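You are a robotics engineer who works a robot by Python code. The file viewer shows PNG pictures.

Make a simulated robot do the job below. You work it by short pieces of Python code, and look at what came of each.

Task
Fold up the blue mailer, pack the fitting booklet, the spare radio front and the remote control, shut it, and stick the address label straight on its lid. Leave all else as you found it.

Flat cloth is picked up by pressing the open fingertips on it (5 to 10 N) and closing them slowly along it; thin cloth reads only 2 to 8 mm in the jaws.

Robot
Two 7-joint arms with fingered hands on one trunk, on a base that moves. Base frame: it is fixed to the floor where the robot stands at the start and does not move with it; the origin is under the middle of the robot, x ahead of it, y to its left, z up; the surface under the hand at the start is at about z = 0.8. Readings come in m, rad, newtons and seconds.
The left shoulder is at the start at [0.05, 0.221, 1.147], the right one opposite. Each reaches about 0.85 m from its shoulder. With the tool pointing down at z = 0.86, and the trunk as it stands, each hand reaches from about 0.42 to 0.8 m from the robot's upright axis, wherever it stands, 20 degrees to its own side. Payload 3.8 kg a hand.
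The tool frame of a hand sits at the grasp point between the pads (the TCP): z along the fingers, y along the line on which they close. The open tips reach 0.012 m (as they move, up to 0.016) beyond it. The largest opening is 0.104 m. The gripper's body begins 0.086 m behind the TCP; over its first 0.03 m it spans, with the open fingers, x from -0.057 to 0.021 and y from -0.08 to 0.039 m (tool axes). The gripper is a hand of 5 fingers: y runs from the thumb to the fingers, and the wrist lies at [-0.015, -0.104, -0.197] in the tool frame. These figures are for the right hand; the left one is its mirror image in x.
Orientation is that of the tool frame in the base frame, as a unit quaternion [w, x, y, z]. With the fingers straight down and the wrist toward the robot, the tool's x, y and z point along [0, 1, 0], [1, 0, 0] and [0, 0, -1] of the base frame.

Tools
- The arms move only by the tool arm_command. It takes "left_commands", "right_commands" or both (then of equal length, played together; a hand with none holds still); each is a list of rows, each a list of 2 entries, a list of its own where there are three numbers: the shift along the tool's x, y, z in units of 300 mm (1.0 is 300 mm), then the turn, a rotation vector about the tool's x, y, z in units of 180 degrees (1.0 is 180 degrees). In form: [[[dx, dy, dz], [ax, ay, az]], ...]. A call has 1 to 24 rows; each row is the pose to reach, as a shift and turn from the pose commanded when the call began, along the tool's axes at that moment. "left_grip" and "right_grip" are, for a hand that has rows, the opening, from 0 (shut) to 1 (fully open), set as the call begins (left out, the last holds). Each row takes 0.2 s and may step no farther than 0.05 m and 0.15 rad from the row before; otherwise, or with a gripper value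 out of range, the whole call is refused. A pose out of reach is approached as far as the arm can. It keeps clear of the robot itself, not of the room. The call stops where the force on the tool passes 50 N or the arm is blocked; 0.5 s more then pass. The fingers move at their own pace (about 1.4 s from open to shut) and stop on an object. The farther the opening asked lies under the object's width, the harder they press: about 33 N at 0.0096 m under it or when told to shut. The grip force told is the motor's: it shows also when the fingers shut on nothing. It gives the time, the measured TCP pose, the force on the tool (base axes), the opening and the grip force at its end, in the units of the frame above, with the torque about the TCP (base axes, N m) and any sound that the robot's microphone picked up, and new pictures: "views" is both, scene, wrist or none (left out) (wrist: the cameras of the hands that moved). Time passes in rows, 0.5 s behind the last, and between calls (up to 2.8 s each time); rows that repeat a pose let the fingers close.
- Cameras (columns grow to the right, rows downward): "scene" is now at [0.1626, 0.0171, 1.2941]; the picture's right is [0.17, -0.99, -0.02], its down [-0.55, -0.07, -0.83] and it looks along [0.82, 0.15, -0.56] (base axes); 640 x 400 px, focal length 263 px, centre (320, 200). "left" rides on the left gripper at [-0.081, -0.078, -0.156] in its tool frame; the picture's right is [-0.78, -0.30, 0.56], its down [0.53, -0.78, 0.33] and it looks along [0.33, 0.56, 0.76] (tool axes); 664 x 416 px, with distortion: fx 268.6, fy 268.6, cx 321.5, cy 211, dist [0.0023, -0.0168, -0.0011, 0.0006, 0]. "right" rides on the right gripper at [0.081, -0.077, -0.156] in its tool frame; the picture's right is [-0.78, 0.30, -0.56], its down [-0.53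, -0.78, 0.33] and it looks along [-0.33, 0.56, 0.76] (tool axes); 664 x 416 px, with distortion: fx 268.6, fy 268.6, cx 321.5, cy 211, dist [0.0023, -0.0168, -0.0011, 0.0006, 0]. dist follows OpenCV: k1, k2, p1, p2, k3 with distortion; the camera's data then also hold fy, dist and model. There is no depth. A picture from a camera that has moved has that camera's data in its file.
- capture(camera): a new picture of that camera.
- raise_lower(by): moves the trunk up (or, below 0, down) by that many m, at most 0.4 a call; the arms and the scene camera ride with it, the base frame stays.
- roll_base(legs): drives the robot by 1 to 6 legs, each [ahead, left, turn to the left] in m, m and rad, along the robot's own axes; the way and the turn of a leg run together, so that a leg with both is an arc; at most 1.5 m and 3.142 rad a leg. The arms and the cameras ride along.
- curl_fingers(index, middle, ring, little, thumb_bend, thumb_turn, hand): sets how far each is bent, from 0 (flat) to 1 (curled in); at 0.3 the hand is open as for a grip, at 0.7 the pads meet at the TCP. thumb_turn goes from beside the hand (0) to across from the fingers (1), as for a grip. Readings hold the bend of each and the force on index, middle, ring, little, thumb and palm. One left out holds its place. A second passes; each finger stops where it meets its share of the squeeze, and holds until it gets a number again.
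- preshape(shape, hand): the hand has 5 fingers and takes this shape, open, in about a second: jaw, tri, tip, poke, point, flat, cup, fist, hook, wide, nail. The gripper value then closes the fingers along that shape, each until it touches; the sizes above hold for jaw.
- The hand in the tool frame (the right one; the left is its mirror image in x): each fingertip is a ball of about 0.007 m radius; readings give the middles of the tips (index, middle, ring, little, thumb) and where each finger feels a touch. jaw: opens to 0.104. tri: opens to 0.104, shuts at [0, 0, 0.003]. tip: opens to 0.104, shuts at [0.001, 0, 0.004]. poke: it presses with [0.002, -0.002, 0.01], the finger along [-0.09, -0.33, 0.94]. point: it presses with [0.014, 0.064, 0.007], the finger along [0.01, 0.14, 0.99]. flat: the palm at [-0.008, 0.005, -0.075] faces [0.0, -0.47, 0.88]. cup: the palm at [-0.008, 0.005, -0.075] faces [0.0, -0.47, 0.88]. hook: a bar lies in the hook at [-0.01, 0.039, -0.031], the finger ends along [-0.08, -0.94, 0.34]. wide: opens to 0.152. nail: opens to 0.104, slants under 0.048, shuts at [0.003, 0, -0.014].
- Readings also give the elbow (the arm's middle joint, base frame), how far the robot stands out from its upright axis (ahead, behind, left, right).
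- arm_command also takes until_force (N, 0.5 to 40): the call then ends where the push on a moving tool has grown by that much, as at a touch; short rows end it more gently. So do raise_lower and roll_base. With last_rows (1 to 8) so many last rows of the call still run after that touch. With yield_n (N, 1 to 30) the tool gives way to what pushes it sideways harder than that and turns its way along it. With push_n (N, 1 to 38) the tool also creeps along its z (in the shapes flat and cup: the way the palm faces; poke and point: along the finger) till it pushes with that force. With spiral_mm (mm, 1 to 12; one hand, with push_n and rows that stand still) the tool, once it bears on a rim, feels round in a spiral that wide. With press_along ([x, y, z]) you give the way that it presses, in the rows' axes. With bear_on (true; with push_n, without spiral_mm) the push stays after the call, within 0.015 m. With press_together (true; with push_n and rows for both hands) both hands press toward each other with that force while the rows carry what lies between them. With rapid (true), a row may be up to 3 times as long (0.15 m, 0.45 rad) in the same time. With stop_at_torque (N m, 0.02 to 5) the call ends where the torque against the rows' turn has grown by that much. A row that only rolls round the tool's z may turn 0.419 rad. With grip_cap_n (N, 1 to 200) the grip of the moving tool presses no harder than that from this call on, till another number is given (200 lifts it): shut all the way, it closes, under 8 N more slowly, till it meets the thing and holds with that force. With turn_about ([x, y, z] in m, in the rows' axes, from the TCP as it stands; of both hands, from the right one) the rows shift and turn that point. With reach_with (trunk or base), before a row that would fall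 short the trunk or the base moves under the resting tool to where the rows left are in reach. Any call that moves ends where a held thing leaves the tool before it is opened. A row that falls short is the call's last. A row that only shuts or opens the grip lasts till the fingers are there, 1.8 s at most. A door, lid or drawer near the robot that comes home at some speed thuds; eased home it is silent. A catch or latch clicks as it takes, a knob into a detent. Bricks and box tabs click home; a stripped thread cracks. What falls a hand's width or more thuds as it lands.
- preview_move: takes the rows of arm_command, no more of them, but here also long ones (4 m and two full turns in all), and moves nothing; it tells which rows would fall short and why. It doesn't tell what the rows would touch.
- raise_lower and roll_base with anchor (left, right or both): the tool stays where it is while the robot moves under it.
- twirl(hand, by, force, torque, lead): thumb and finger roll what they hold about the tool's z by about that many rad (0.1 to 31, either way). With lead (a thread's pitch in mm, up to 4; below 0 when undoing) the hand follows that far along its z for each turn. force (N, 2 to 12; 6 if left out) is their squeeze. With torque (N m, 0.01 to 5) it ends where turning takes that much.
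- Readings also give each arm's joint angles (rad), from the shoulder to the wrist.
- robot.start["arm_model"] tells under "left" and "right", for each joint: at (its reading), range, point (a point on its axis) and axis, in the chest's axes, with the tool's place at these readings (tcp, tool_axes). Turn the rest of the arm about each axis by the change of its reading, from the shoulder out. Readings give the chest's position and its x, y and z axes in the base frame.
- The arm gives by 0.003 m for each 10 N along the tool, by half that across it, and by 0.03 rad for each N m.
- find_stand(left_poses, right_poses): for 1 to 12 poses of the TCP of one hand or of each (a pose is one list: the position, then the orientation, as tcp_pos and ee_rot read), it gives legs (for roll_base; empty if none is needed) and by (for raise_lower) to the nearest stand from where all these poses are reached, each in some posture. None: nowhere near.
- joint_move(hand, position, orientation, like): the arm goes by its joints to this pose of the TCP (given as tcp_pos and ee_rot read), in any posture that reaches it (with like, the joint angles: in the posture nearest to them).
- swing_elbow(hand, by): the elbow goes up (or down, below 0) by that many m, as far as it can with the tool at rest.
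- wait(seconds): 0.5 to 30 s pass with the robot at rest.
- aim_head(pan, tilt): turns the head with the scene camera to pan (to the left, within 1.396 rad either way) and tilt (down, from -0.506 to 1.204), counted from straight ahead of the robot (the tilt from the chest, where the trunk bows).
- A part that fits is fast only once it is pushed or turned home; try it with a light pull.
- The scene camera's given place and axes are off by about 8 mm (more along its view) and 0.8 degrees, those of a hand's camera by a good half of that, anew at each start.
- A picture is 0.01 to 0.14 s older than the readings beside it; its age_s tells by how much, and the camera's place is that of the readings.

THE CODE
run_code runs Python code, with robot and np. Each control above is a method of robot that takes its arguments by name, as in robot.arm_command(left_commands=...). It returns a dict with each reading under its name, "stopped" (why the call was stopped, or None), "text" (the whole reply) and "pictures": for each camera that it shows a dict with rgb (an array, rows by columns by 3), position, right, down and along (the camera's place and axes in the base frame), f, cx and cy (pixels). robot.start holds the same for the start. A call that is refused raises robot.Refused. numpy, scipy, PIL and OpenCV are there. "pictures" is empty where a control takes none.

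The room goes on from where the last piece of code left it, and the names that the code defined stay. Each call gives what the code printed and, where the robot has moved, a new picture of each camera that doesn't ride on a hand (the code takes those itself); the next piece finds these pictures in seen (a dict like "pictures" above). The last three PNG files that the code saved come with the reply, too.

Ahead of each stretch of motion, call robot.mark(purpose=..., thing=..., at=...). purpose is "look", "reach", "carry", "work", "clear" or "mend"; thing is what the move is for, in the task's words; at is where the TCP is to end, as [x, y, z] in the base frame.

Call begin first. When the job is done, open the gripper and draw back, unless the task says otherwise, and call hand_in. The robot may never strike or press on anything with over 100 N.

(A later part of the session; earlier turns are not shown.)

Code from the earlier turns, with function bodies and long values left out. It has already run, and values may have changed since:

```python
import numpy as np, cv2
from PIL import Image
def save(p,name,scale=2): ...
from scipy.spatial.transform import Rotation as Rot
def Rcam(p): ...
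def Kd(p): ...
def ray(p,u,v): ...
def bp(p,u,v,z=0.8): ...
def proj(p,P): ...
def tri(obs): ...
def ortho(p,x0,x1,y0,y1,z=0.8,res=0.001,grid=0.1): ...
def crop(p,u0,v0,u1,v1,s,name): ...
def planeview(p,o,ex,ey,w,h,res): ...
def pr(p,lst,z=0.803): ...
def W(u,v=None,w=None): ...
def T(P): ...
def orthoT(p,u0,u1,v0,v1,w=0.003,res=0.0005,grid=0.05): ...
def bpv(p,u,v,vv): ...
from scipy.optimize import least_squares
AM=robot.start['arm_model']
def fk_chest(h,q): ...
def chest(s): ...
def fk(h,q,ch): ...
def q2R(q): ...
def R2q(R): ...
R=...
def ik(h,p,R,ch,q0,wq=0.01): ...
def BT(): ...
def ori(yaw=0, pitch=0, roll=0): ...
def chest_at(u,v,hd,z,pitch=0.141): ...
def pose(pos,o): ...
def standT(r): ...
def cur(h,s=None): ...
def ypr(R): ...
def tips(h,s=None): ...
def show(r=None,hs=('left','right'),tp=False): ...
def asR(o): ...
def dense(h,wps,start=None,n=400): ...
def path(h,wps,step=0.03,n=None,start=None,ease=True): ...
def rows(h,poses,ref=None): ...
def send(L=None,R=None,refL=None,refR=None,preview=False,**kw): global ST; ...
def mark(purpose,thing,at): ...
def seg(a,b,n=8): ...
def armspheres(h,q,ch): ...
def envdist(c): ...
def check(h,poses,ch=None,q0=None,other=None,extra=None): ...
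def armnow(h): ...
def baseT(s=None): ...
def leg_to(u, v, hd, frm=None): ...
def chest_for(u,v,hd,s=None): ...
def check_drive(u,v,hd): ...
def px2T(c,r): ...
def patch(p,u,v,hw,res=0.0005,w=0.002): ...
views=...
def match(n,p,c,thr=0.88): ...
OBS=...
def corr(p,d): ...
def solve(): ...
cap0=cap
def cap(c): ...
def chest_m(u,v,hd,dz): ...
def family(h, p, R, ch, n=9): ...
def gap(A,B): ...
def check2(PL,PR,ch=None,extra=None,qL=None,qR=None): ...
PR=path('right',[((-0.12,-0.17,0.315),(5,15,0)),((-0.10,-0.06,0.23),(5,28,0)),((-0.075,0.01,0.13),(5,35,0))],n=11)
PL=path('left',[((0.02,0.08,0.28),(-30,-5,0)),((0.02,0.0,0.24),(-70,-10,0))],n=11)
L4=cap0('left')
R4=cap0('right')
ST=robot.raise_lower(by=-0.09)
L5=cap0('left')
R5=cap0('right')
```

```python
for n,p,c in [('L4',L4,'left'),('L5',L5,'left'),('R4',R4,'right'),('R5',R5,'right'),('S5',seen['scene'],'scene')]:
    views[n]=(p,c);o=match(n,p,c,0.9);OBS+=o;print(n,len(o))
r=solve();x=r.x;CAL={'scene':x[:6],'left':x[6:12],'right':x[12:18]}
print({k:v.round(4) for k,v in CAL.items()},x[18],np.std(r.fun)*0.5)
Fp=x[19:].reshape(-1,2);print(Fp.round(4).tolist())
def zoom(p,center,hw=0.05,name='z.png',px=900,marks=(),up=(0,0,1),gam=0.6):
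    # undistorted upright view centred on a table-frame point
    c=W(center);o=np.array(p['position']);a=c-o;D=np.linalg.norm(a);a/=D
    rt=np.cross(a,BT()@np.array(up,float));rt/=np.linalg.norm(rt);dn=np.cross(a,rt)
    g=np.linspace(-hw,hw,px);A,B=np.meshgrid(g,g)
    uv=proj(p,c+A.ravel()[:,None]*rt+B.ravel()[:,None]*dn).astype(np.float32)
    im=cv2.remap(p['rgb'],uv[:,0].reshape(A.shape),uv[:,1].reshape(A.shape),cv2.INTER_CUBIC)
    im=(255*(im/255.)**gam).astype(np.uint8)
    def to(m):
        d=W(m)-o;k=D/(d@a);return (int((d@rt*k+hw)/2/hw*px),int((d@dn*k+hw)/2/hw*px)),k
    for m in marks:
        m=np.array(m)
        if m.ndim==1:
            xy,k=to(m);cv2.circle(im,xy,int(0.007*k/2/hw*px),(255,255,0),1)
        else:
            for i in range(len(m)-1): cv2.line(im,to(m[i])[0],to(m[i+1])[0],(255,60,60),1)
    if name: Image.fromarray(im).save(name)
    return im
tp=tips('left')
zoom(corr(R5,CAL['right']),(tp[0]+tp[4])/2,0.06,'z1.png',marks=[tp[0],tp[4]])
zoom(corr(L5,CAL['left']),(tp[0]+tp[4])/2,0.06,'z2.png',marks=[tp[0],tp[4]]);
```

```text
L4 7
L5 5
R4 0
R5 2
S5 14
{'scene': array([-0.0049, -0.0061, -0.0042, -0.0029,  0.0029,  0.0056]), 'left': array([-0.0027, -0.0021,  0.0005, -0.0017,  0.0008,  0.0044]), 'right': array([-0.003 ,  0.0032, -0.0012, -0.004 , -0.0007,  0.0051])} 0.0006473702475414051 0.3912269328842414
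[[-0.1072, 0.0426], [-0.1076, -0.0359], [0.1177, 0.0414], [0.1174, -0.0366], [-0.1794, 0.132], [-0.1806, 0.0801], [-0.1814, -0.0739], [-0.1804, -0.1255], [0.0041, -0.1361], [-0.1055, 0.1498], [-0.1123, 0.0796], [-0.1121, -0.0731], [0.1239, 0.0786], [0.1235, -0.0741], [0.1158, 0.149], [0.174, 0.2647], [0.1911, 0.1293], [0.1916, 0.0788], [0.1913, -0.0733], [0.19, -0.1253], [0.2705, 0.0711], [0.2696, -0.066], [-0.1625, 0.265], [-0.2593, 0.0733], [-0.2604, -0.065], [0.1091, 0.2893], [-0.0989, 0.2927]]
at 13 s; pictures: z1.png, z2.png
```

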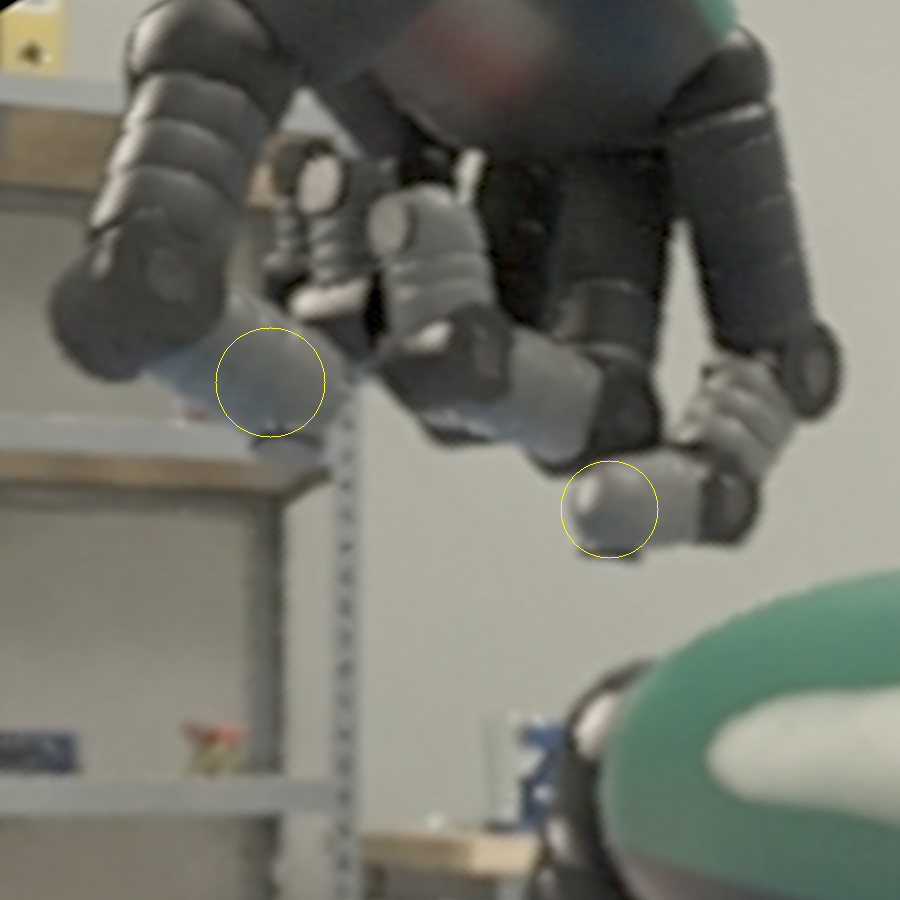

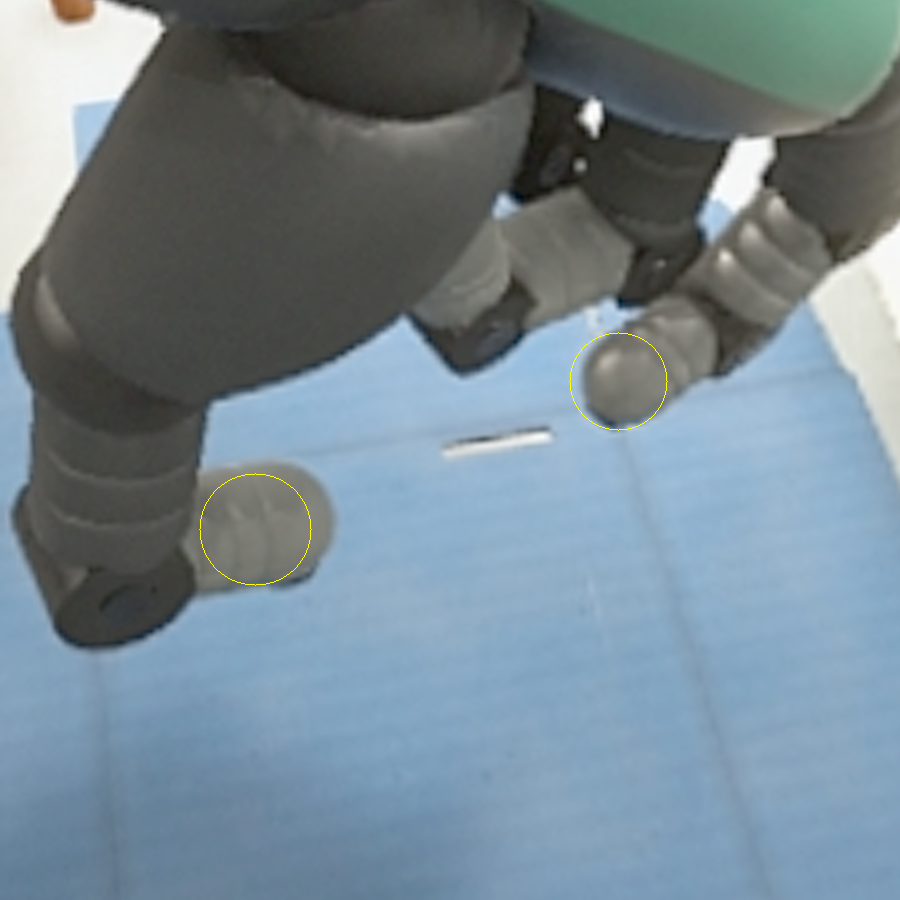

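```python
def toolplane(p,h,s,y0,y1,z0,z1,x=0.0,res=0.0001,gam=0.6):
    P0=np.array(s[h+'_tcp_pos']);R=q2R(s[h+'_ee_rot'])
    Y,Z=np.meshgrid(np.arange(y0,y1,res),np.arange(z0,z1,res))
    Q=P0+np.stack([np.full(Y.size,x),Y.ravel(),Z.ravel()],1)@R.T
    uv=proj(p,Q).astype(np.float32)
    im=cv2.remap(p['rgb'],uv[:,0].reshape(Y.shape),uv[:,1].reshape(Y.shape),cv2.INTER_CUBIC)
    im=(255*(im/255.)**gam).astype(np.uint8)
    for g in np.arange(np.ceil(y0*100),y1*100): c=int((g/100-y0)/res);cv2.line(im,(c,0),(c,im.shape[0]),(255,255,0),1);cv2.putText(im,'%d'%(g*10),(c+2,12),0,0.45,(255,0,0),1)
    for g in np.arange(np.ceil(z0*100),z1*100): c=int((g/100-z0)/res);cv2.line(im,(0,c),(im.shape[1],c),(255,255,0),1);cv2.putText(im,'%d'%(g*10),(2,c-2),0,0.45,(255,0,0),1)
    return im
ims=[toolplane(cap('right'),'left',ST,-0.065,0.075,-0.06,0.01,x=-0.001).astype(float) for i in range(6)]
Image.fromarray(np.mean(ims,0).astype(np.uint8)).save('z1.png')
Image.fromarray(orthoT(corr(L5,CAL['left']),-0.1,0.12,-0.2,-0.05,w=0.001,res=0.00025,grid=0.01)).save('z2.png')
```

```text
at 13 s; pictures: z1.png, z2.png
```

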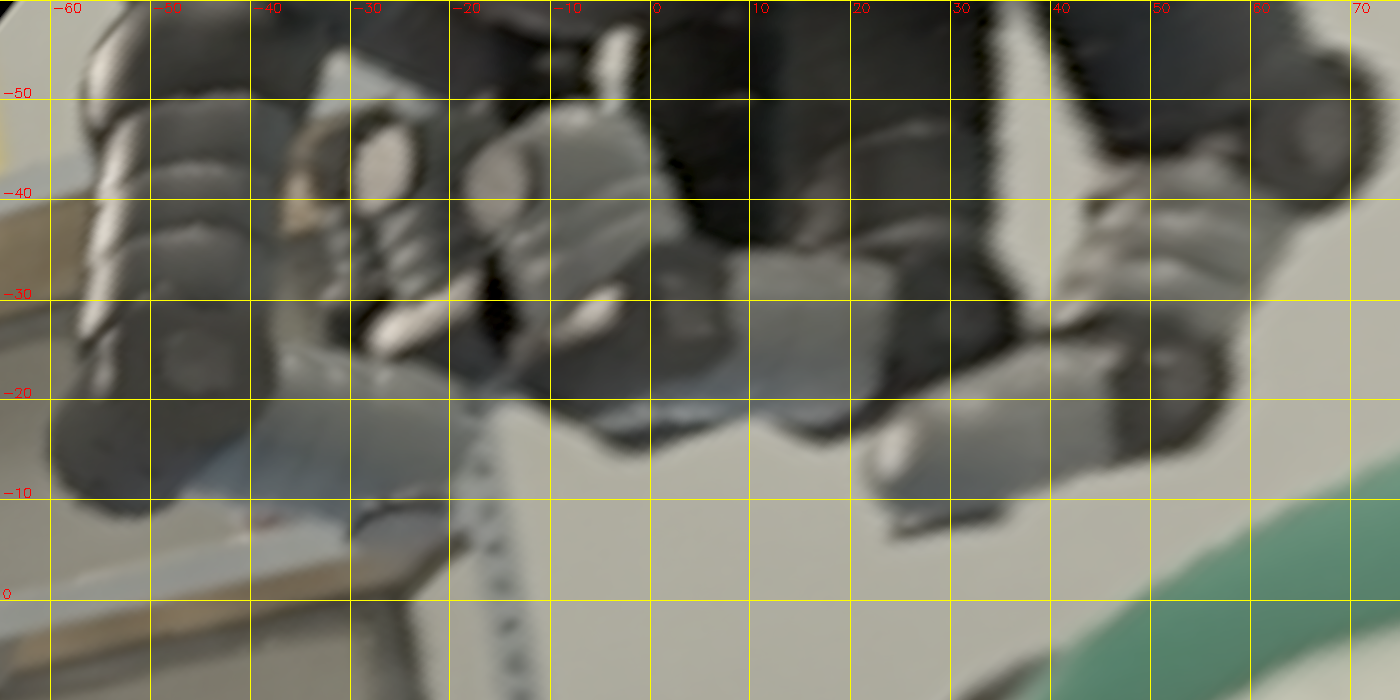

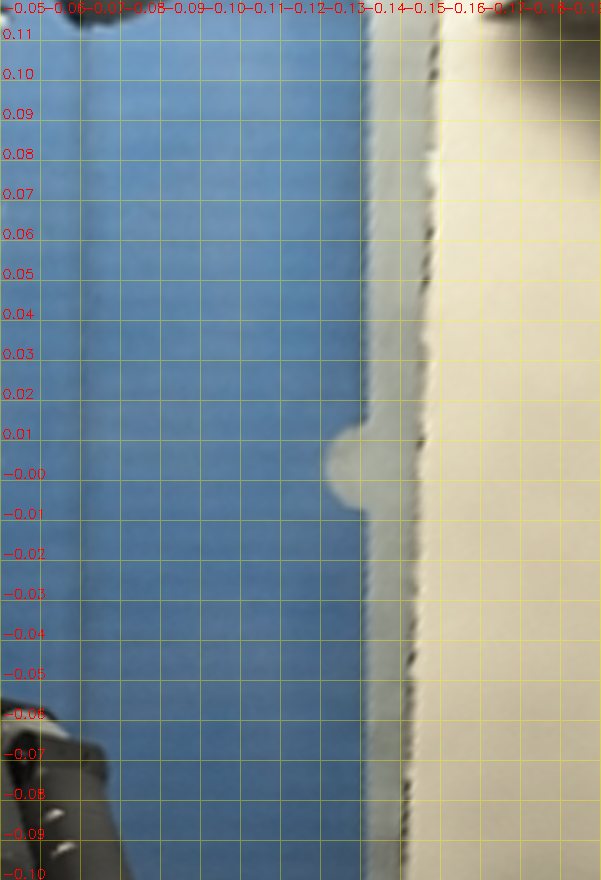

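```python
def at(pt,off,o):
    R=asR(o);return (np.array(pt,float)-R@np.array(off,float),R)
NAIL=np.array([-0.001,0.0245,-0.0065])
thR=np.array(ST['right_fingertips'][4])
PR=path('right',[at((-0.06,0.015,0.02),thR,(5,30,0))],n=8)
PL=path('left',[at((0.035,-0.11,0.08),NAIL,(-86,-5,0)),at((0.032,-0.148,0.014),NAIL,(-90,-5,0))],n=8)
check2(PL,PR);r=send(L=PL,R=PR,preview=True)
def go(L=None,R=None,**kw):
    a={}
    if L is not None and R is not None:
        n=max(len(L),len(R));L=L+[L[-1]]*(n-len(L));R=R+[R[-1]]*(n-len(R))
    if L is not None: a['left_commands']=rows('left',L)
    if R is not None: a['right_commands']=rows('right',R)
    r=robot.preview_move(**a)
    if 'every row is in reach' not in r['text']: raise RuntimeError(r['text'])
    return send(L=L,R=R,**kw)
mark('reach','blue mailer',PL[-1][0])
go(L=PL,R=PR);show(tp=True)
mark('work','blue mailer',PR[-1][0]-[0,0,0.01])
p,R=cur('right');send(R=[(p-[0,0,0.007*i],R) for i in (1,2,3)],until_force=4);show(hs=['right'],tp=True)
print(ST['text'][-600:])
```

```text
left ikerr 0.008 {} q [ 1.23 -0.23 -0.57  0.19  1.01 -1.17 -1.42]
right ikerr 0.000 {} q [ 0.16 -0.18 -0.71  1.53 -0.92 -0.83  0.93]
arms gap (0.031, 'cam', 'knuckle', 7)
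left hand would fall short: row 7, 8 (row 7: the arm is stretched; short by 0.009 m and 0.0 rad; the last pose is in reach with the trunk moved by -0.1 m; with reach_with the robot looks for a place from which the rows are in reach)
left fingertips at the last pose, as now bent (base frame): [[0.644, -0.149, 0.819], [0.667, -0.129, 0.855], [0.682, -0.135, 0.863], [0.692, -0.141, 0.87], [0.673, -0.1, 0.825]]
right fingertips at the last pose, as now bent (base frame): [[0.672, 0.038, 0.831], [0.665, 0.023, 0.831], [0.657, 0.009, 0.835], [0.646, -0.004, 0.847], [0.65, 0.042, 0.82]]
Traceback (most recent call last):
  File "code21", line 19, in <module>
    go(L=PL,R=PR);show(tp=True)
    ~~^^^^^^^^^^^
  File "code21", line 16, in go
    if 'every row is in reach' not in r['text']: raise RuntimeError(r['text'])
                                                 ^^^^^^^^^^^^^^^^^^^^^^^^^^^^^
RuntimeError: left hand would fall short: row 7, 8 (row 7: the arm is stretched; short by 0.009 m and 0.0 rad; the last pose is in reach with the trunk moved by -0.1 m; with reach_with the robot looks for a place from which the rows are in reach)
left fingertips at the last pose, as now bent (base frame): [[0.644, -0.149, 0.819], [0.667, -0.129, 0.855], [0.682, -0.135, 0.863], [0.692, -0.141, 0.87], [0.673, -0.1, 0.825]]
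right fingertips at the last pose, as now bent (base frame): [[0.672, 0.038, 0.831], [0.665, 0.023, 0.831], [0.657, 0.009, 0.835], [0.646, -0.004, 0.847], [0.65, 0.042, 0.82]]
at 13 s; pictures: scene
```

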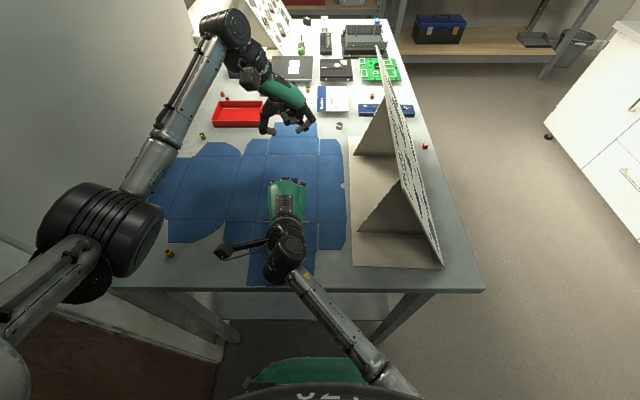

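```python
mark('reach','blue mailer',cur('left')[0]+[0.04,0,0])
ST=robot.roll_base(legs=[[0.04,0,0]]);print(baseT());show()
PR=path('right',[at((-0.066,0.015,0.016),thR,(5,32,0))],n=8)
PL=path('left',[at((0.04,-0.11,0.08),NAIL,(-86,-5,0)),at((0.034,-0.148,0.014),NAIL,(-90,-5,0))],n=8)
check2(PL,PR)
mark('reach','blue mailer',PL[-1][0])
go(L=PL,R=PR);show(tp=True)
mark('work','blue mailer',PR[-1][0]-[0,0,0.01])
p,R=cur('right');send(R=[(p-[0,0,0.006*i],R) for i in (1,2,3)],until_force=4);show(hs=['right'],tp=True)
print(ST['text'][-600:])
```

```text
[-0.52037478 -0.08563209  0.58323686]
t 14.7 stopped: None []
  left [ 0.0597 -0.0007  0.1513] [-70.1 -10.   -0.3] F [-0.1  0.7  0. ] gap 0.042 ff [0.0, 0.0, 0.0, 0.0, 0.0, 0.0] elb [-0.24  0.18  0.26] []
  right [-0.0332  0.0081  0.0423] [ 4.8 35.2 -0. ] F [-0.2 -0.3  0.3] gap 0.0108 ff [0.0, 0.0, 0.0, 0.0, 0.0, 0.0] elb [-0.47 -0.25  0.12] []
left ikerr 0.000 {} q [ 0.96 -0.08 -0.6   0.75  0.92 -1.33 -1.18]
right ikerr 0.000 {} q [ 0.03 -0.13 -0.78  1.65 -1.05 -0.84  1.01]
arms gap (0.032, 'elbow', 'cam', 6)
t 17.2 stopped: None []
  left [ 0.0358 -0.123   0.01  ] [-89.9  -4.9   0.1] F [-0.4 -0.  -0.3] gap 0.0421 ff [0.0, 0.0, 0.0, 0.0, 0.0, 0.1] elb [-0.25  0.11  0.25] []
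   tips [[0.035, -0.1529, 0.0214], [0.0448, -0.1229, 0.0575], [0.0609, -0.1208, 0.0655], [0.0719, -0.1199, 0.0729], [0.0353, -0.0956, 0.0276]] bend [0.64, 0.93, 0.95, 0.96, 0.41, 1.0]
  right [-0.0588  0.0189  0.0235] [ 5.5 32.1  0.4] F [-0.4 -0.3 -0.4] gap 0.0108 ff [0.2, 0.0, 0.0, 0.0, 0.0, 0.0] elb [-0.44 -0.28  0.12] []
   tips [[-0.047, 0.0266, 0.0267], [-0.0456, 0.0089, 0.0263], [-0.0454, -0.0069, 0.0297], [-0.0486, -0.0232, 0.0413], [-0.0683, 0.0178, 0.0146]] bend [0.67, 0.66, 0.66, 0.66, 0.66, 1.0]
t 18.3 stopped: stopped in row 2 (right hand): the force on the tool changed by as much as was asked; the commanded pose now lies on the row's line, as far along as the tool got []
  right [-0.0589  0.0184  0.0211] [ 5.5 32.1  0.4] F [-0.3  0.3  0.6] gap 0.0095 ff [0.1, 0.1, 0.0, 0.0, 0.7, 0.0] elb [-0.44 -0.28  0.12] [('right_touch', [None, None, None, None, [0.0042, -0.0149, 0.012]])]
   tips [[-0.047, 0.0261, 0.0243], [-0.0456, 0.0084, 0.0239], [-0.0455, -0.0074, 0.0273], [-0.0487, -0.0237, 0.0389], [-0.0675, 0.0169, 0.012]] bend [0.67, 0.66, 0.66, 0.66, 0.66, 1.0]
 -0.016, -0.92, 1.637, -0.956, -0.96, 1.127]
right_elbow: [0.1726, -0.0118, 0.9186]
right joints allow a turn about the tool's z of: [0.175, -2.269]
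trunk travel left (down, up): [-0.285, 0.172]
robot x, y, heading: [0.204, 0.1925, -0.53]
stands out: [0.619, 0.375, 0.339, 0.342]
chest position: [0.1979, 0.1955, 1.2133]
chest axes: [[0.859, -0.506, -0.0787], [0.5075, 0.8616, 0.0001], [0.0678, -0.04, 0.9969]]
head pan, tilt: [0.0, 0.85]
stopped in row 2 (right hand): the force on the tool changed by as much as was asked; the commanded pose now lies on the row's line, as far along as the tool got
at 18 s; pictures: scene
```

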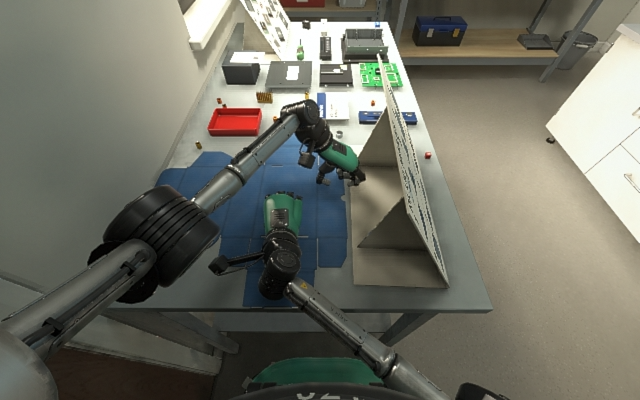

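```python
def dirT(h,d): return [float(a) for a in cur(h)[1].T@np.array(d,float)]
def still(h,n): return [cur(h)]*n
send(R=still('right',3),push_n=12,bear_on=True,press_along=dirT('right',(0,0,-1)));show(tp=True)
Lc=cap('left');Rc=cap('right')
def pt(h,off,s=None): p,R=cur(h,s);return p+R@np.array(off)
n=pt('left',NAIL);print(n)
edge=[(0.0,-0.142,0.003),(0.08,-0.142,0.003)]
zoom(Lc,n,0.04,'z1.png',marks=[tips('left')[0],edge,[n,n*[1,1,0]]])
zoom(Rc,n,0.04,'z2.png',marks=[tips('left')[0],edge,[n,n*[1,1,0]]]);
```

```text
t 19.4 stopped: None []
  left [ 0.0349 -0.1237  0.0104] [-89.9  -5.    0.2] F [-0.  -0.6  0.9] gap 0.0421 ff [0.1, 0.0, 0.0, 0.0, 0.1, 0.0] elb [-0.25  0.11  0.25] [('left_mean force', [0.21, 0.03, 0.02])]
   tips [[0.034, -0.1536, 0.0217], [0.0437, -0.1238, 0.0579], [0.0598, -0.1216, 0.066], [0.0708, -0.1208, 0.0734], [0.0343, -0.0963, 0.0281]] bend [0.64, 0.93, 0.95, 0.96, 0.41, 1.0]
  right [-0.0584  0.018   0.019 ] [ 5.4 32.4  0.6] F [-3.5 -1.9  9.8] gap 0.0107 ff [0.0, 0.1, 0.0, 0.0, 9.7, 0.0] elb [-0.45 -0.28  0.12] [('right_mean force', [-2.75, 0.78, 7.03]), ('right_touch', [None, None, None, None, [0.0027, -0.0122, 0.0114]])]
   tips [[-0.0465, 0.0256, 0.0223], [-0.0451, 0.008, 0.0218], [-0.045, -0.0078, 0.0251], [-0.0483, -0.0242, 0.0366], [-0.0658, 0.0174, 0.0115]] bend [0.67, 0.66, 0.66, 0.66, 0.65, 1.0]
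[ 0.03387476 -0.14867805  0.01472101]
at 19 s; pictures: scene, z1.png, z2.png
```

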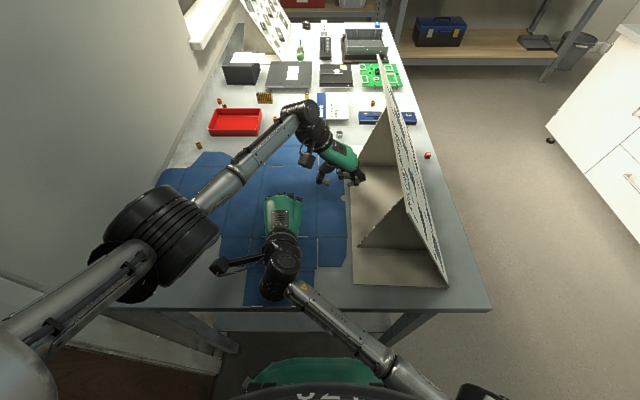

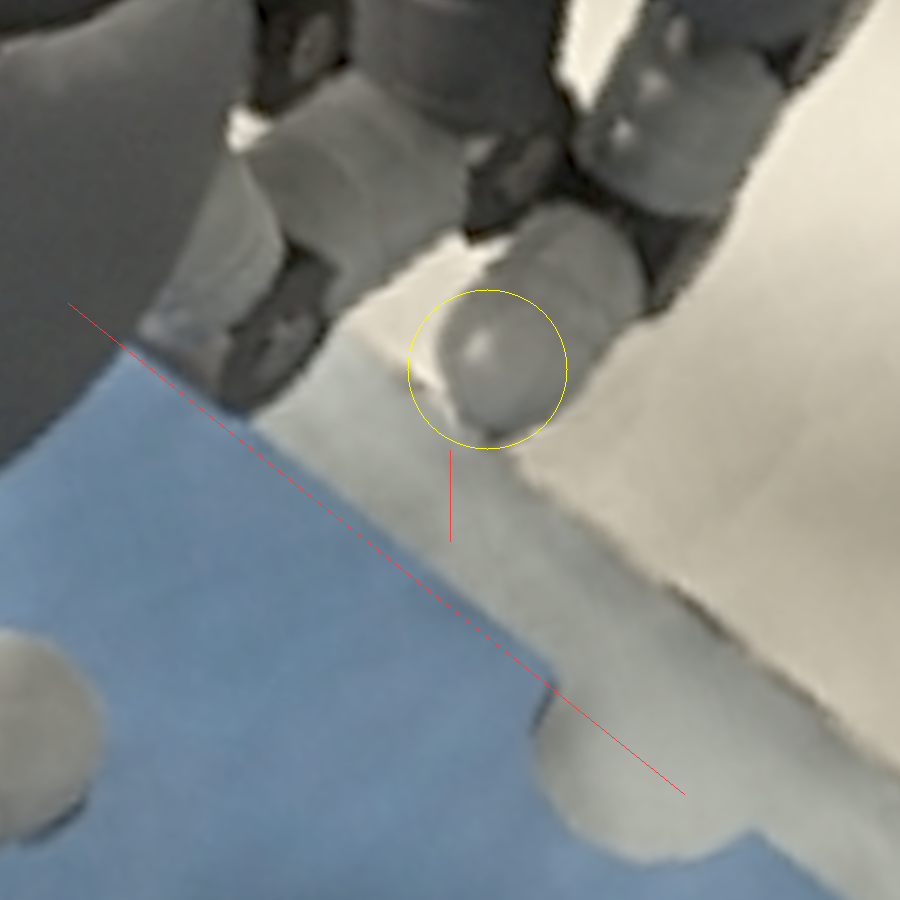

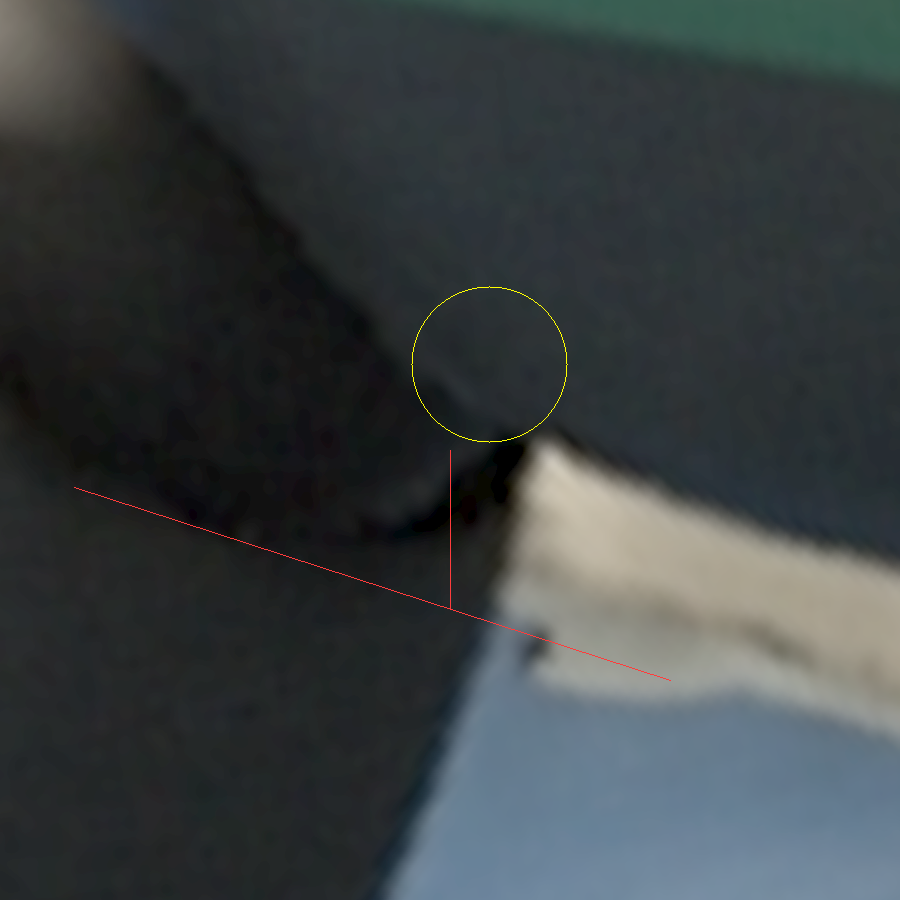

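```python
mark('work','blue mailer',at((0.034,-0.147,0.0),NAIL,(-90,-5,0))[0])
send(L=[at((0.034,-0.147,w),NAIL,(-90,-5,0)) for w in (0.009,0.005,0.002,0.0,-0.002,-0.004)],until_force=2.5);show(tp=True)
def touches(h,s=None):
    s=s or ST;p,R=cur(h,s);return [None if t is None else (p+R@np.array(t)).round(4).tolist() for t in s.get(h+'_touch',[])]
print(pt('left',NAIL),touches('left'))
Lc=cap('left');n=pt('left',NAIL)
zoom(Lc,n,0.04,'z1.png',marks=[tips('left')[0],edge]);
```

```text
t 21.0 stopped: stopped in row 6 (left hand): the force on the tool changed by as much as was asked; the commanded pose now lies on the row's line, as far along as the tool got []
  left [ 0.0356 -0.1217 -0.003 ] [-89.9  -4.9   0.2] F [-0.4 -0.   1.4] gap 0.0421 ff [1.3, 0.0, 0.1, 0.0, 0.0, 0.0] elb [-0.24  0.11  0.26] [('left_touch', [[-0.0012, 0.0331, -0.0095], None, None, None, None])]
   tips [[0.0347, -0.1516, 0.0084], [0.0445, -0.1217, 0.0445], [0.0606, -0.1195, 0.0526], [0.0715, -0.1187, 0.06], [0.0351, -0.0943, 0.0146]] bend [0.64, 0.93, 0.95, 0.96, 0.41, 1.0]
  right [-0.0576  0.0184  0.0197] [ 5.2 32.3  0.6] F [-0.3 -2.  13.1] gap 0.0112 ff [0.0, 0.0, 0.1, 0.0, 12.6, 0.0] elb [-0.45 -0.28  0.12] [('right_touch', [None, None, None, None, [0.0037, -0.0136, 0.0123]])]
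   tips [[-0.0457, 0.026, 0.023], [-0.0444, 0.0083, 0.0225], [-0.0443, -0.0075, 0.0258], [-0.0476, -0.0238, 0.0373], [-0.0658, 0.0176, 0.0129]] bend [0.67, 0.66, 0.66, 0.66, 0.65, 1.0]
[ 0.03466116 -0.14668046  0.00136856] [[0.0345, -0.1555, 0.0036], None, None, None, None]
at 21 s; pictures: scene, z1.png
```

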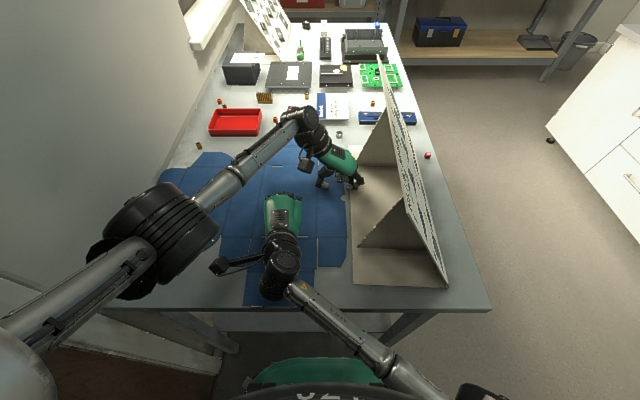

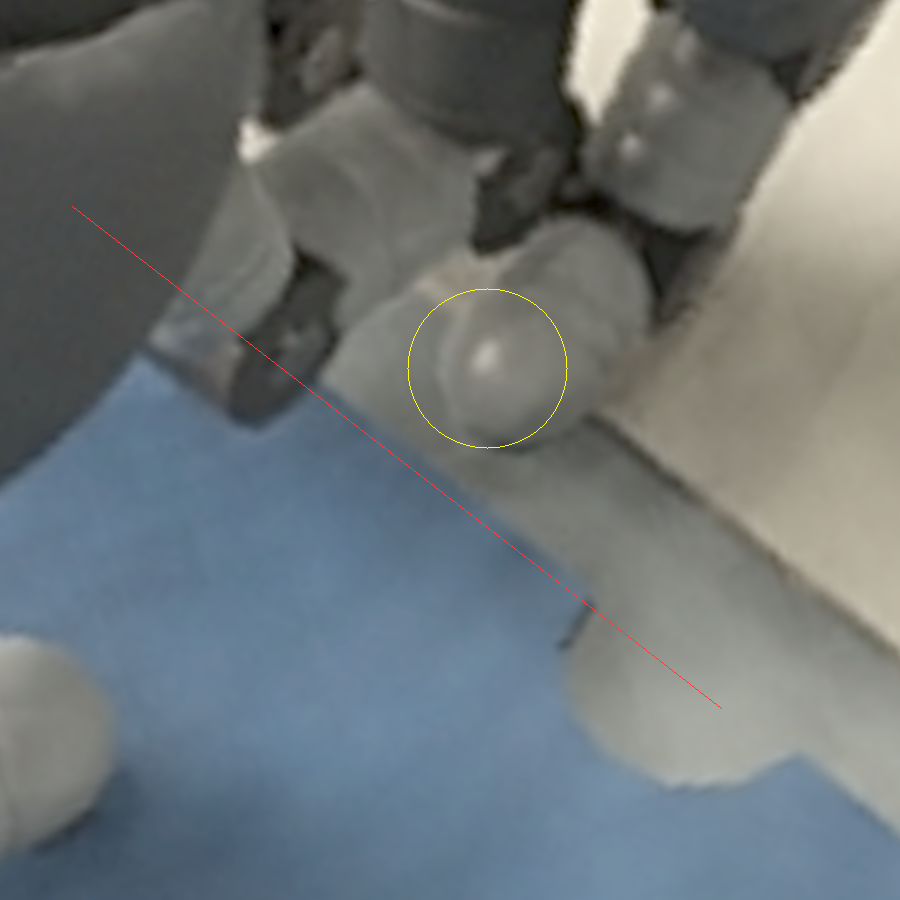

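```python
p,R=cur('left')
mark('work','blue mailer',p+[0,0.008,0])
send(L=[(p+[0,dv,0],R) for dv in (0.002,0.004,0.0055,0.007,0.008)],push_n=3,press_along=dirT('left',(0,0,-1)));show(tp=True)
print(pt('left',NAIL),touches('left'))
Lc=cap('left');n=pt('left',NAIL)
zoom(Lc,n,0.04,'z1.png',marks=[tips('left')[0],edge]);
```

```text
t 22.7 stopped: None []
  left [ 0.0348 -0.1148 -0.0041] [-90.1  -4.8   0.2] F [-1.  -2.   2.8] gap 0.0431 ff [4.4, 0.1, 0.0, 0.0, 0.1, 0.1] elb [-0.24  0.11  0.25] [('left_touch', [[-0.0033, 0.0245, -0.0071], None, None, None, None])]
   tips [[0.0336, -0.145, 0.0078], [0.0436, -0.1147, 0.0434], [0.0597, -0.1126, 0.0515], [0.0706, -0.1117, 0.0589], [0.0342, -0.0874, 0.0135]] bend [0.62, 0.93, 0.95, 0.96, 0.41, 1.0]
  right [-0.0564  0.0177  0.0218] [ 5.2 32.2  0.5] F [ 2.6 -1.1 10.8] gap 0.0126 ff [0.1, 0.0, 0.0, 0.1, 11.2, 0.0] elb [-0.44 -0.27  0.12] [('right_touch', [None, None, None, None, [0.004, -0.0159, 0.0121]])]
   tips [[-0.0446, 0.0253, 0.025], [-0.0432, 0.0076, 0.0246], [-0.0432, -0.0082, 0.028], [-0.0464, -0.0245, 0.0395], [-0.0655, 0.0178, 0.0121]] bend [0.67, 0.66, 0.66, 0.66, 0.65, 1.0]
[ 0.03372033 -0.13974119  0.00031666] [[0.0314, -0.1398, 0.0009], None, None, None, None]
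at 23 s; pictures: scene, z1.png
```

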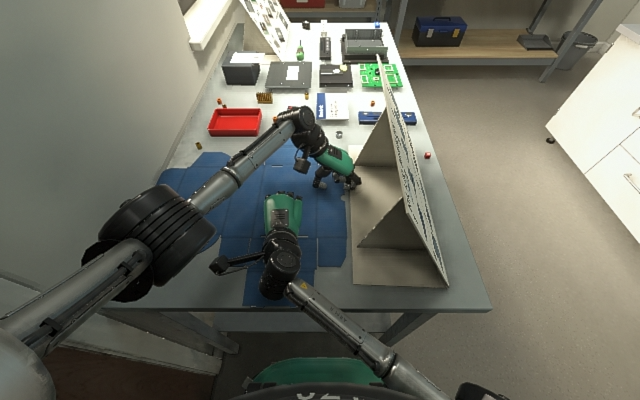

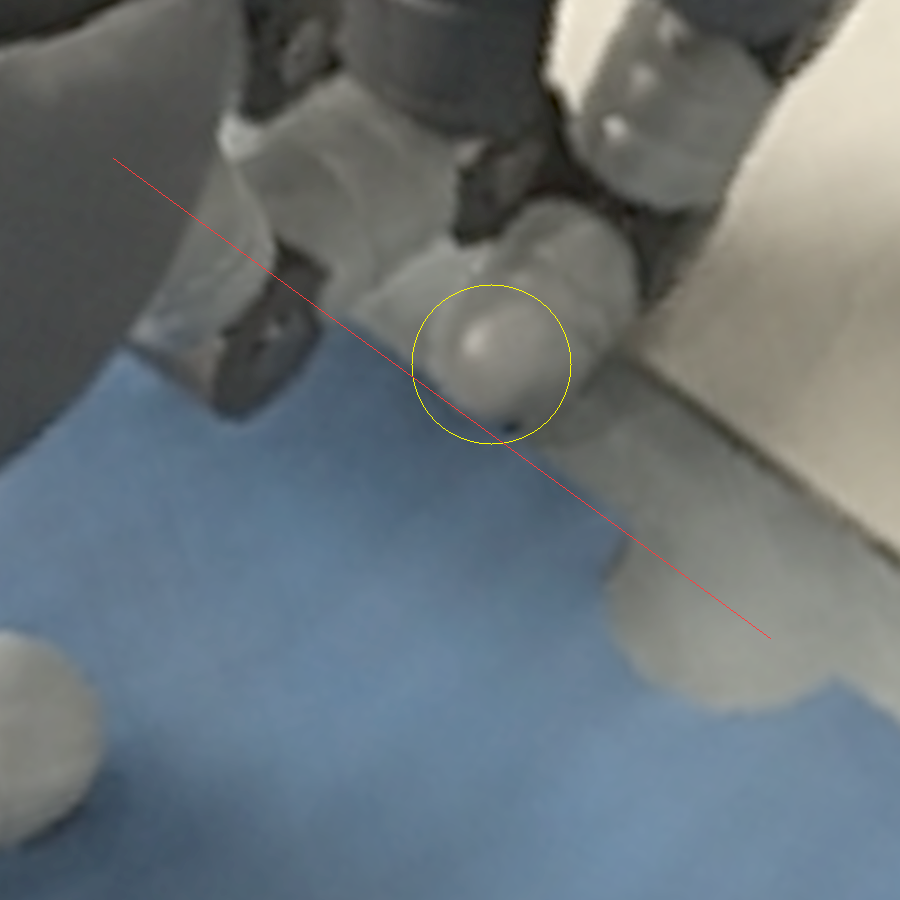

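```python
def blankpose(pics,w=0.003,idx=None):
    A=[];B=[]
    for p in pics:
        for n,i,uv in match('x',p,'',0.9):
            if idx is None or i in idx: A.append(Fp[i]);B.append(T(bp(p,*uv,0.8+w))[:2])
    A=np.array(A);B=np.array(B)
    f=lambda x:((A@np.array([[np.cos(x[2]),np.sin(x[2])],[-np.sin(x[2]),np.cos(x[2])]])+x[:2])-B).ravel()/0.001
    r=least_squares(f,[0,0,0],loss='soft_l1');return r.x[:2].round(4),np.degrees(r.x[2]).round(2),len(A),np.median(abs(r.fun)).round(2)
Sc=cap('scene');print(blankpose([Sc]),blankpose([corr(views['S5'][0],CAL['scene'])]),blankpose([cap('left')]) if 0 else '')
Image.fromarray(orthoT(Sc,-0.3,0.3,-0.25,0.4,w=0.003,res=0.0007)).save('o1.png')
```

```text
(array([-0.0018, -0.0004]), np.float64(0.03), 7, np.float64(0.82)) (array([-0.002 , -0.0008]), np.float64(0.04), 14, np.float64(0.46))
at 23 s; pictures: o1.png
```

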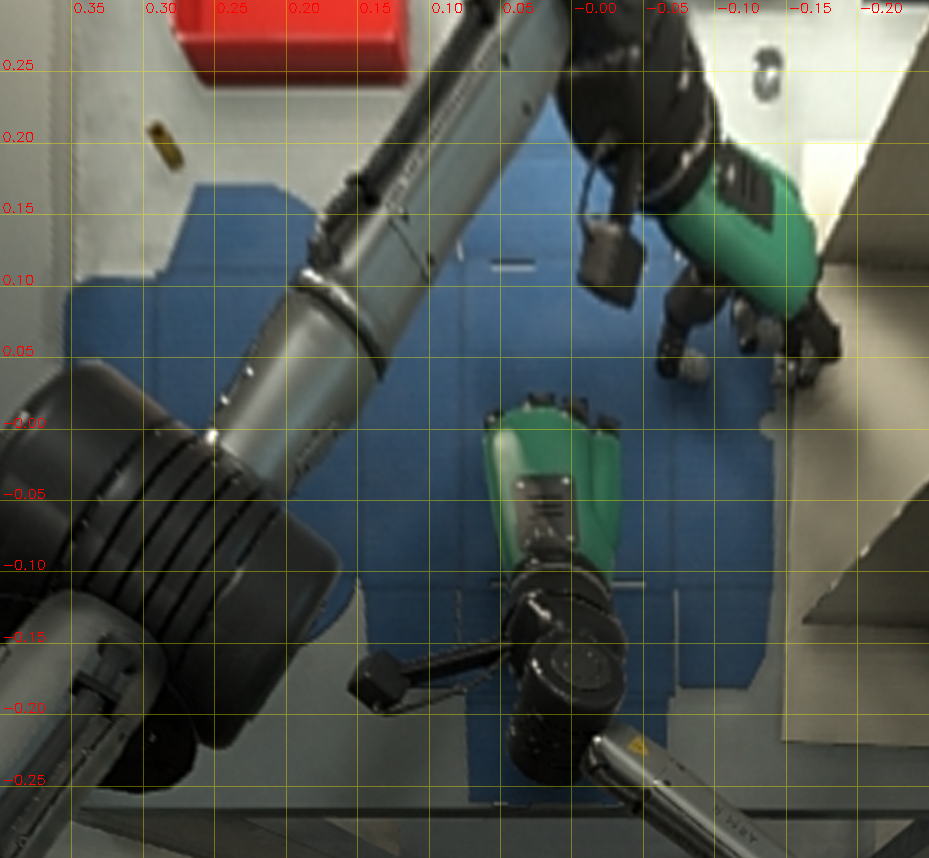

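```python
p,R=cur('left');rad=0.069
def arc(th): th=np.radians(th);return np.array([0,rad*(1-np.cos(th)),rad*np.sin(th)])
mark('work','blue mailer',p+arc(20))
send(L=[(p+arc(a)+[0,0.0005,0],R) for a in (2,5,8,12,16,20)],push_n=3,press_along=dirT('left',(0,1,0)));show(tp=True)
print(pt('left',NAIL),touches('left'))
Lc=cap('left');n=pt('left',NAIL);save(Lc,'l.png')
zoom(Lc,n,0.04,'z1.png',marks=[tips('left')[0],edge]);
```

```text
t 24.4 stopped: None []
  left [ 0.0342 -0.1061  0.0185] [-89.9  -5.    0.2] F [-0.1 -0.2 -1. ] gap 0.0416 ff [0.0, 0.0, 0.0, 0.0, 0.0, 0.0] elb [-0.24  0.13  0.25] []
   tips [[0.0327, -0.1355, 0.03], [0.0431, -0.1062, 0.066], [0.0592, -0.1041, 0.0741], [0.0702, -0.1032, 0.0815], [0.0337, -0.0788, 0.0362]] bend [0.64, 0.93, 0.95, 0.96, 0.41, 1.0]
  right [-0.0585  0.0196  0.0212] [ 5.2 32.3  0.4] F [-1.1 -0.8 12.9] gap 0.0113 ff [0.0, 0.0, 0.1, 0.0, 12.6, 0.1] elb [-0.45 -0.28  0.12] [('right_touch', [None, None, None, None, [0.0046, -0.0159, 0.0118]])]
   tips [[-0.0466, 0.0272, 0.0244], [-0.0453, 0.0095, 0.024], [-0.0453, -0.0063, 0.0274], [-0.0486, -0.0226, 0.0389], [-0.0677, 0.0191, 0.0114]] bend [0.67, 0.66, 0.66, 0.66, 0.66, 1.0]
[ 0.03324444 -0.13109929  0.02282101] []
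at 24 s; pictures: scene, l.png, z1.png
```

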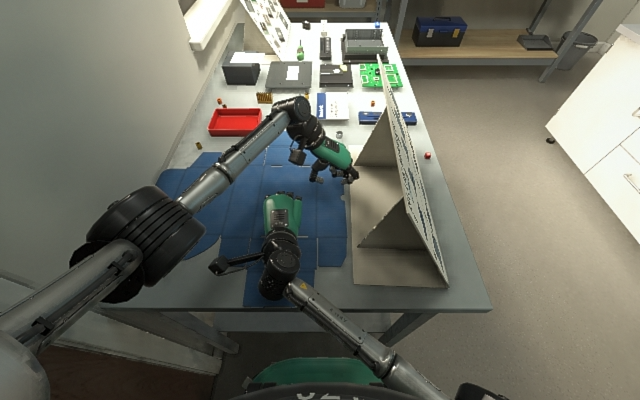

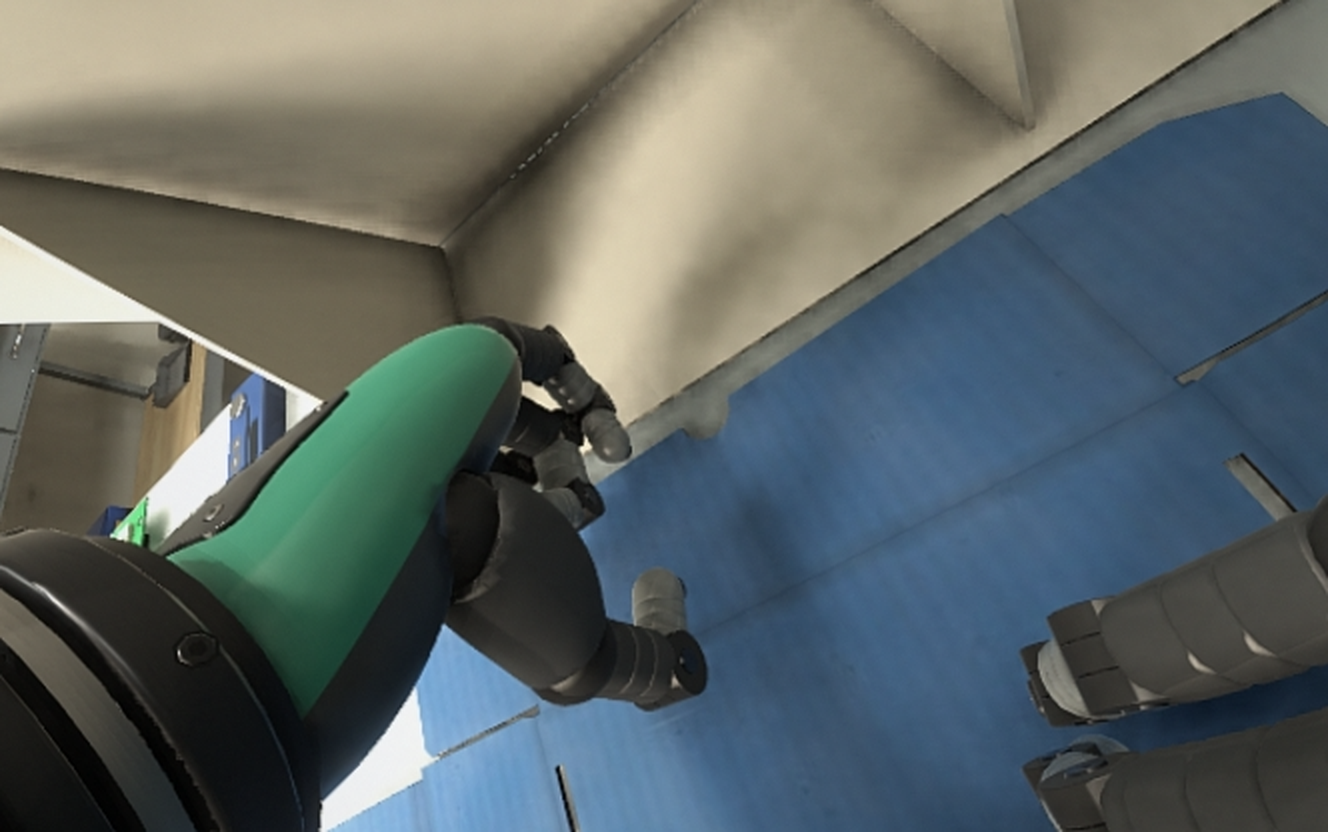

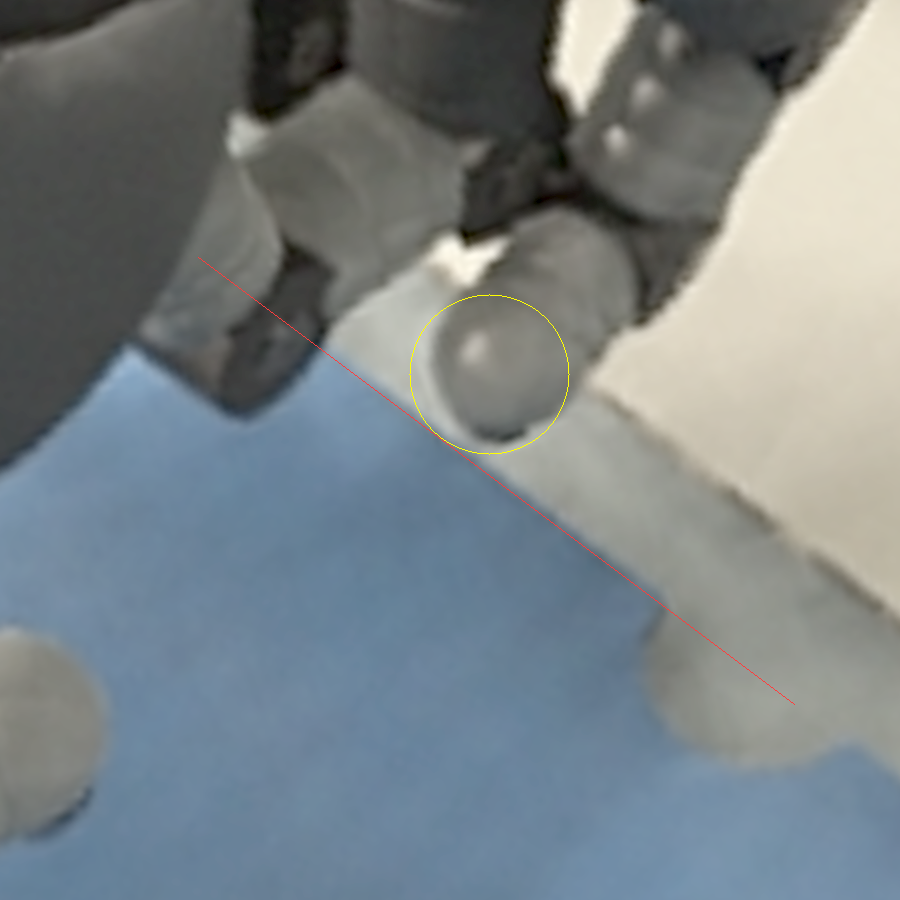

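```python
oN=(-90,-4,0)
mark('mend','blue mailer',at((0.034,-0.138,0.0),NAIL,oN)[0])
send(L=path('left',[at((0.034,-0.144,0.01),NAIL,oN),at((0.034,-0.1455,0.0005),NAIL,oN)],n=4));show(hs=['left']);print(pt('left',NAIL),touches('left'))
p,R=cur('left')
send(L=[(p+[0,dv,0],R) for dv in (0,0.002,0.004,0.006,0.008,0.009,0.010,0.0105)],push_n=3,press_along=dirT('left',(0,0,-1)));show(tp=True)
print(pt('left',NAIL),touches('left'))
Lc=cap('left');n=pt('left',NAIL)
zoom(Lc,n,0.04,'z1.png',marks=[tips('left')[0],edge]);print(blankpose([cap('scene')]))
```

```text
t 25.8 stopped: None []
  left [ 0.0354 -0.1241 -0.0032] [-90.   -3.8  -0.1] F [-0.3  0.7  1.3] gap 0.0412 ff [2.1, 0.0, 0.1, 0.0, 0.0, 0.1] elb [-0.24  0.1   0.25] [('left_touch', [[-0.0022, 0.0316, -0.0085], None, None, None, None])]
[ 0.03441668 -0.14893567  0.00167247] [[0.0332, -0.1562, 0.0032], None, None, None, None]
t 27.9 stopped: None []
  left [ 0.0365 -0.1151 -0.0035] [-90.   -3.7  -0.1] F [ 0.7 -3.3  3. ] gap 0.0423 ff [5.1, 0.0, 0.1, 0.0, 0.1, 0.1] elb [-0.24  0.11  0.25] [('left_touch', [[-0.0012, 0.0251, -0.0067], None, None, None, None])]
   tips [[0.0354, -0.1447, 0.0081], [0.0455, -0.1141, 0.044], [0.0617, -0.1118, 0.0519], [0.0727, -0.1108, 0.0593], [0.036, -0.0874, 0.0135]] bend [0.62, 0.93, 0.95, 0.96, 0.41, 1.0]
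  right [-0.0588  0.0195  0.0207] [ 5.2 32.2  0.5] F [-1.2  0.9 10.3] gap 0.0113 ff [0.1, 0.0, 0.1, 0.0, 11.3, 0.1] elb [-0.44 -0.28  0.12] [('right_touch', [None, None, None, None, [0.0036, -0.0153, 0.0129]])]
   tips [[-0.0469, 0.0271, 0.0239], [-0.0456, 0.0094, 0.0235], [-0.0456, -0.0063, 0.0269], [-0.0488, -0.0227, 0.0384], [-0.068, 0.019, 0.0109]] bend [0.67, 0.66, 0.66, 0.66, 0.65, 1.0]
[ 0.03547911 -0.14000855  0.00141986] [[0.0353, -0.1406, 0.0016], None, None, None, None]
(array([-0.0023,  0.0005]), np.float64(0.25), 7, np.float64(0.6))
at 28 s; pictures: scene, z1.png
```

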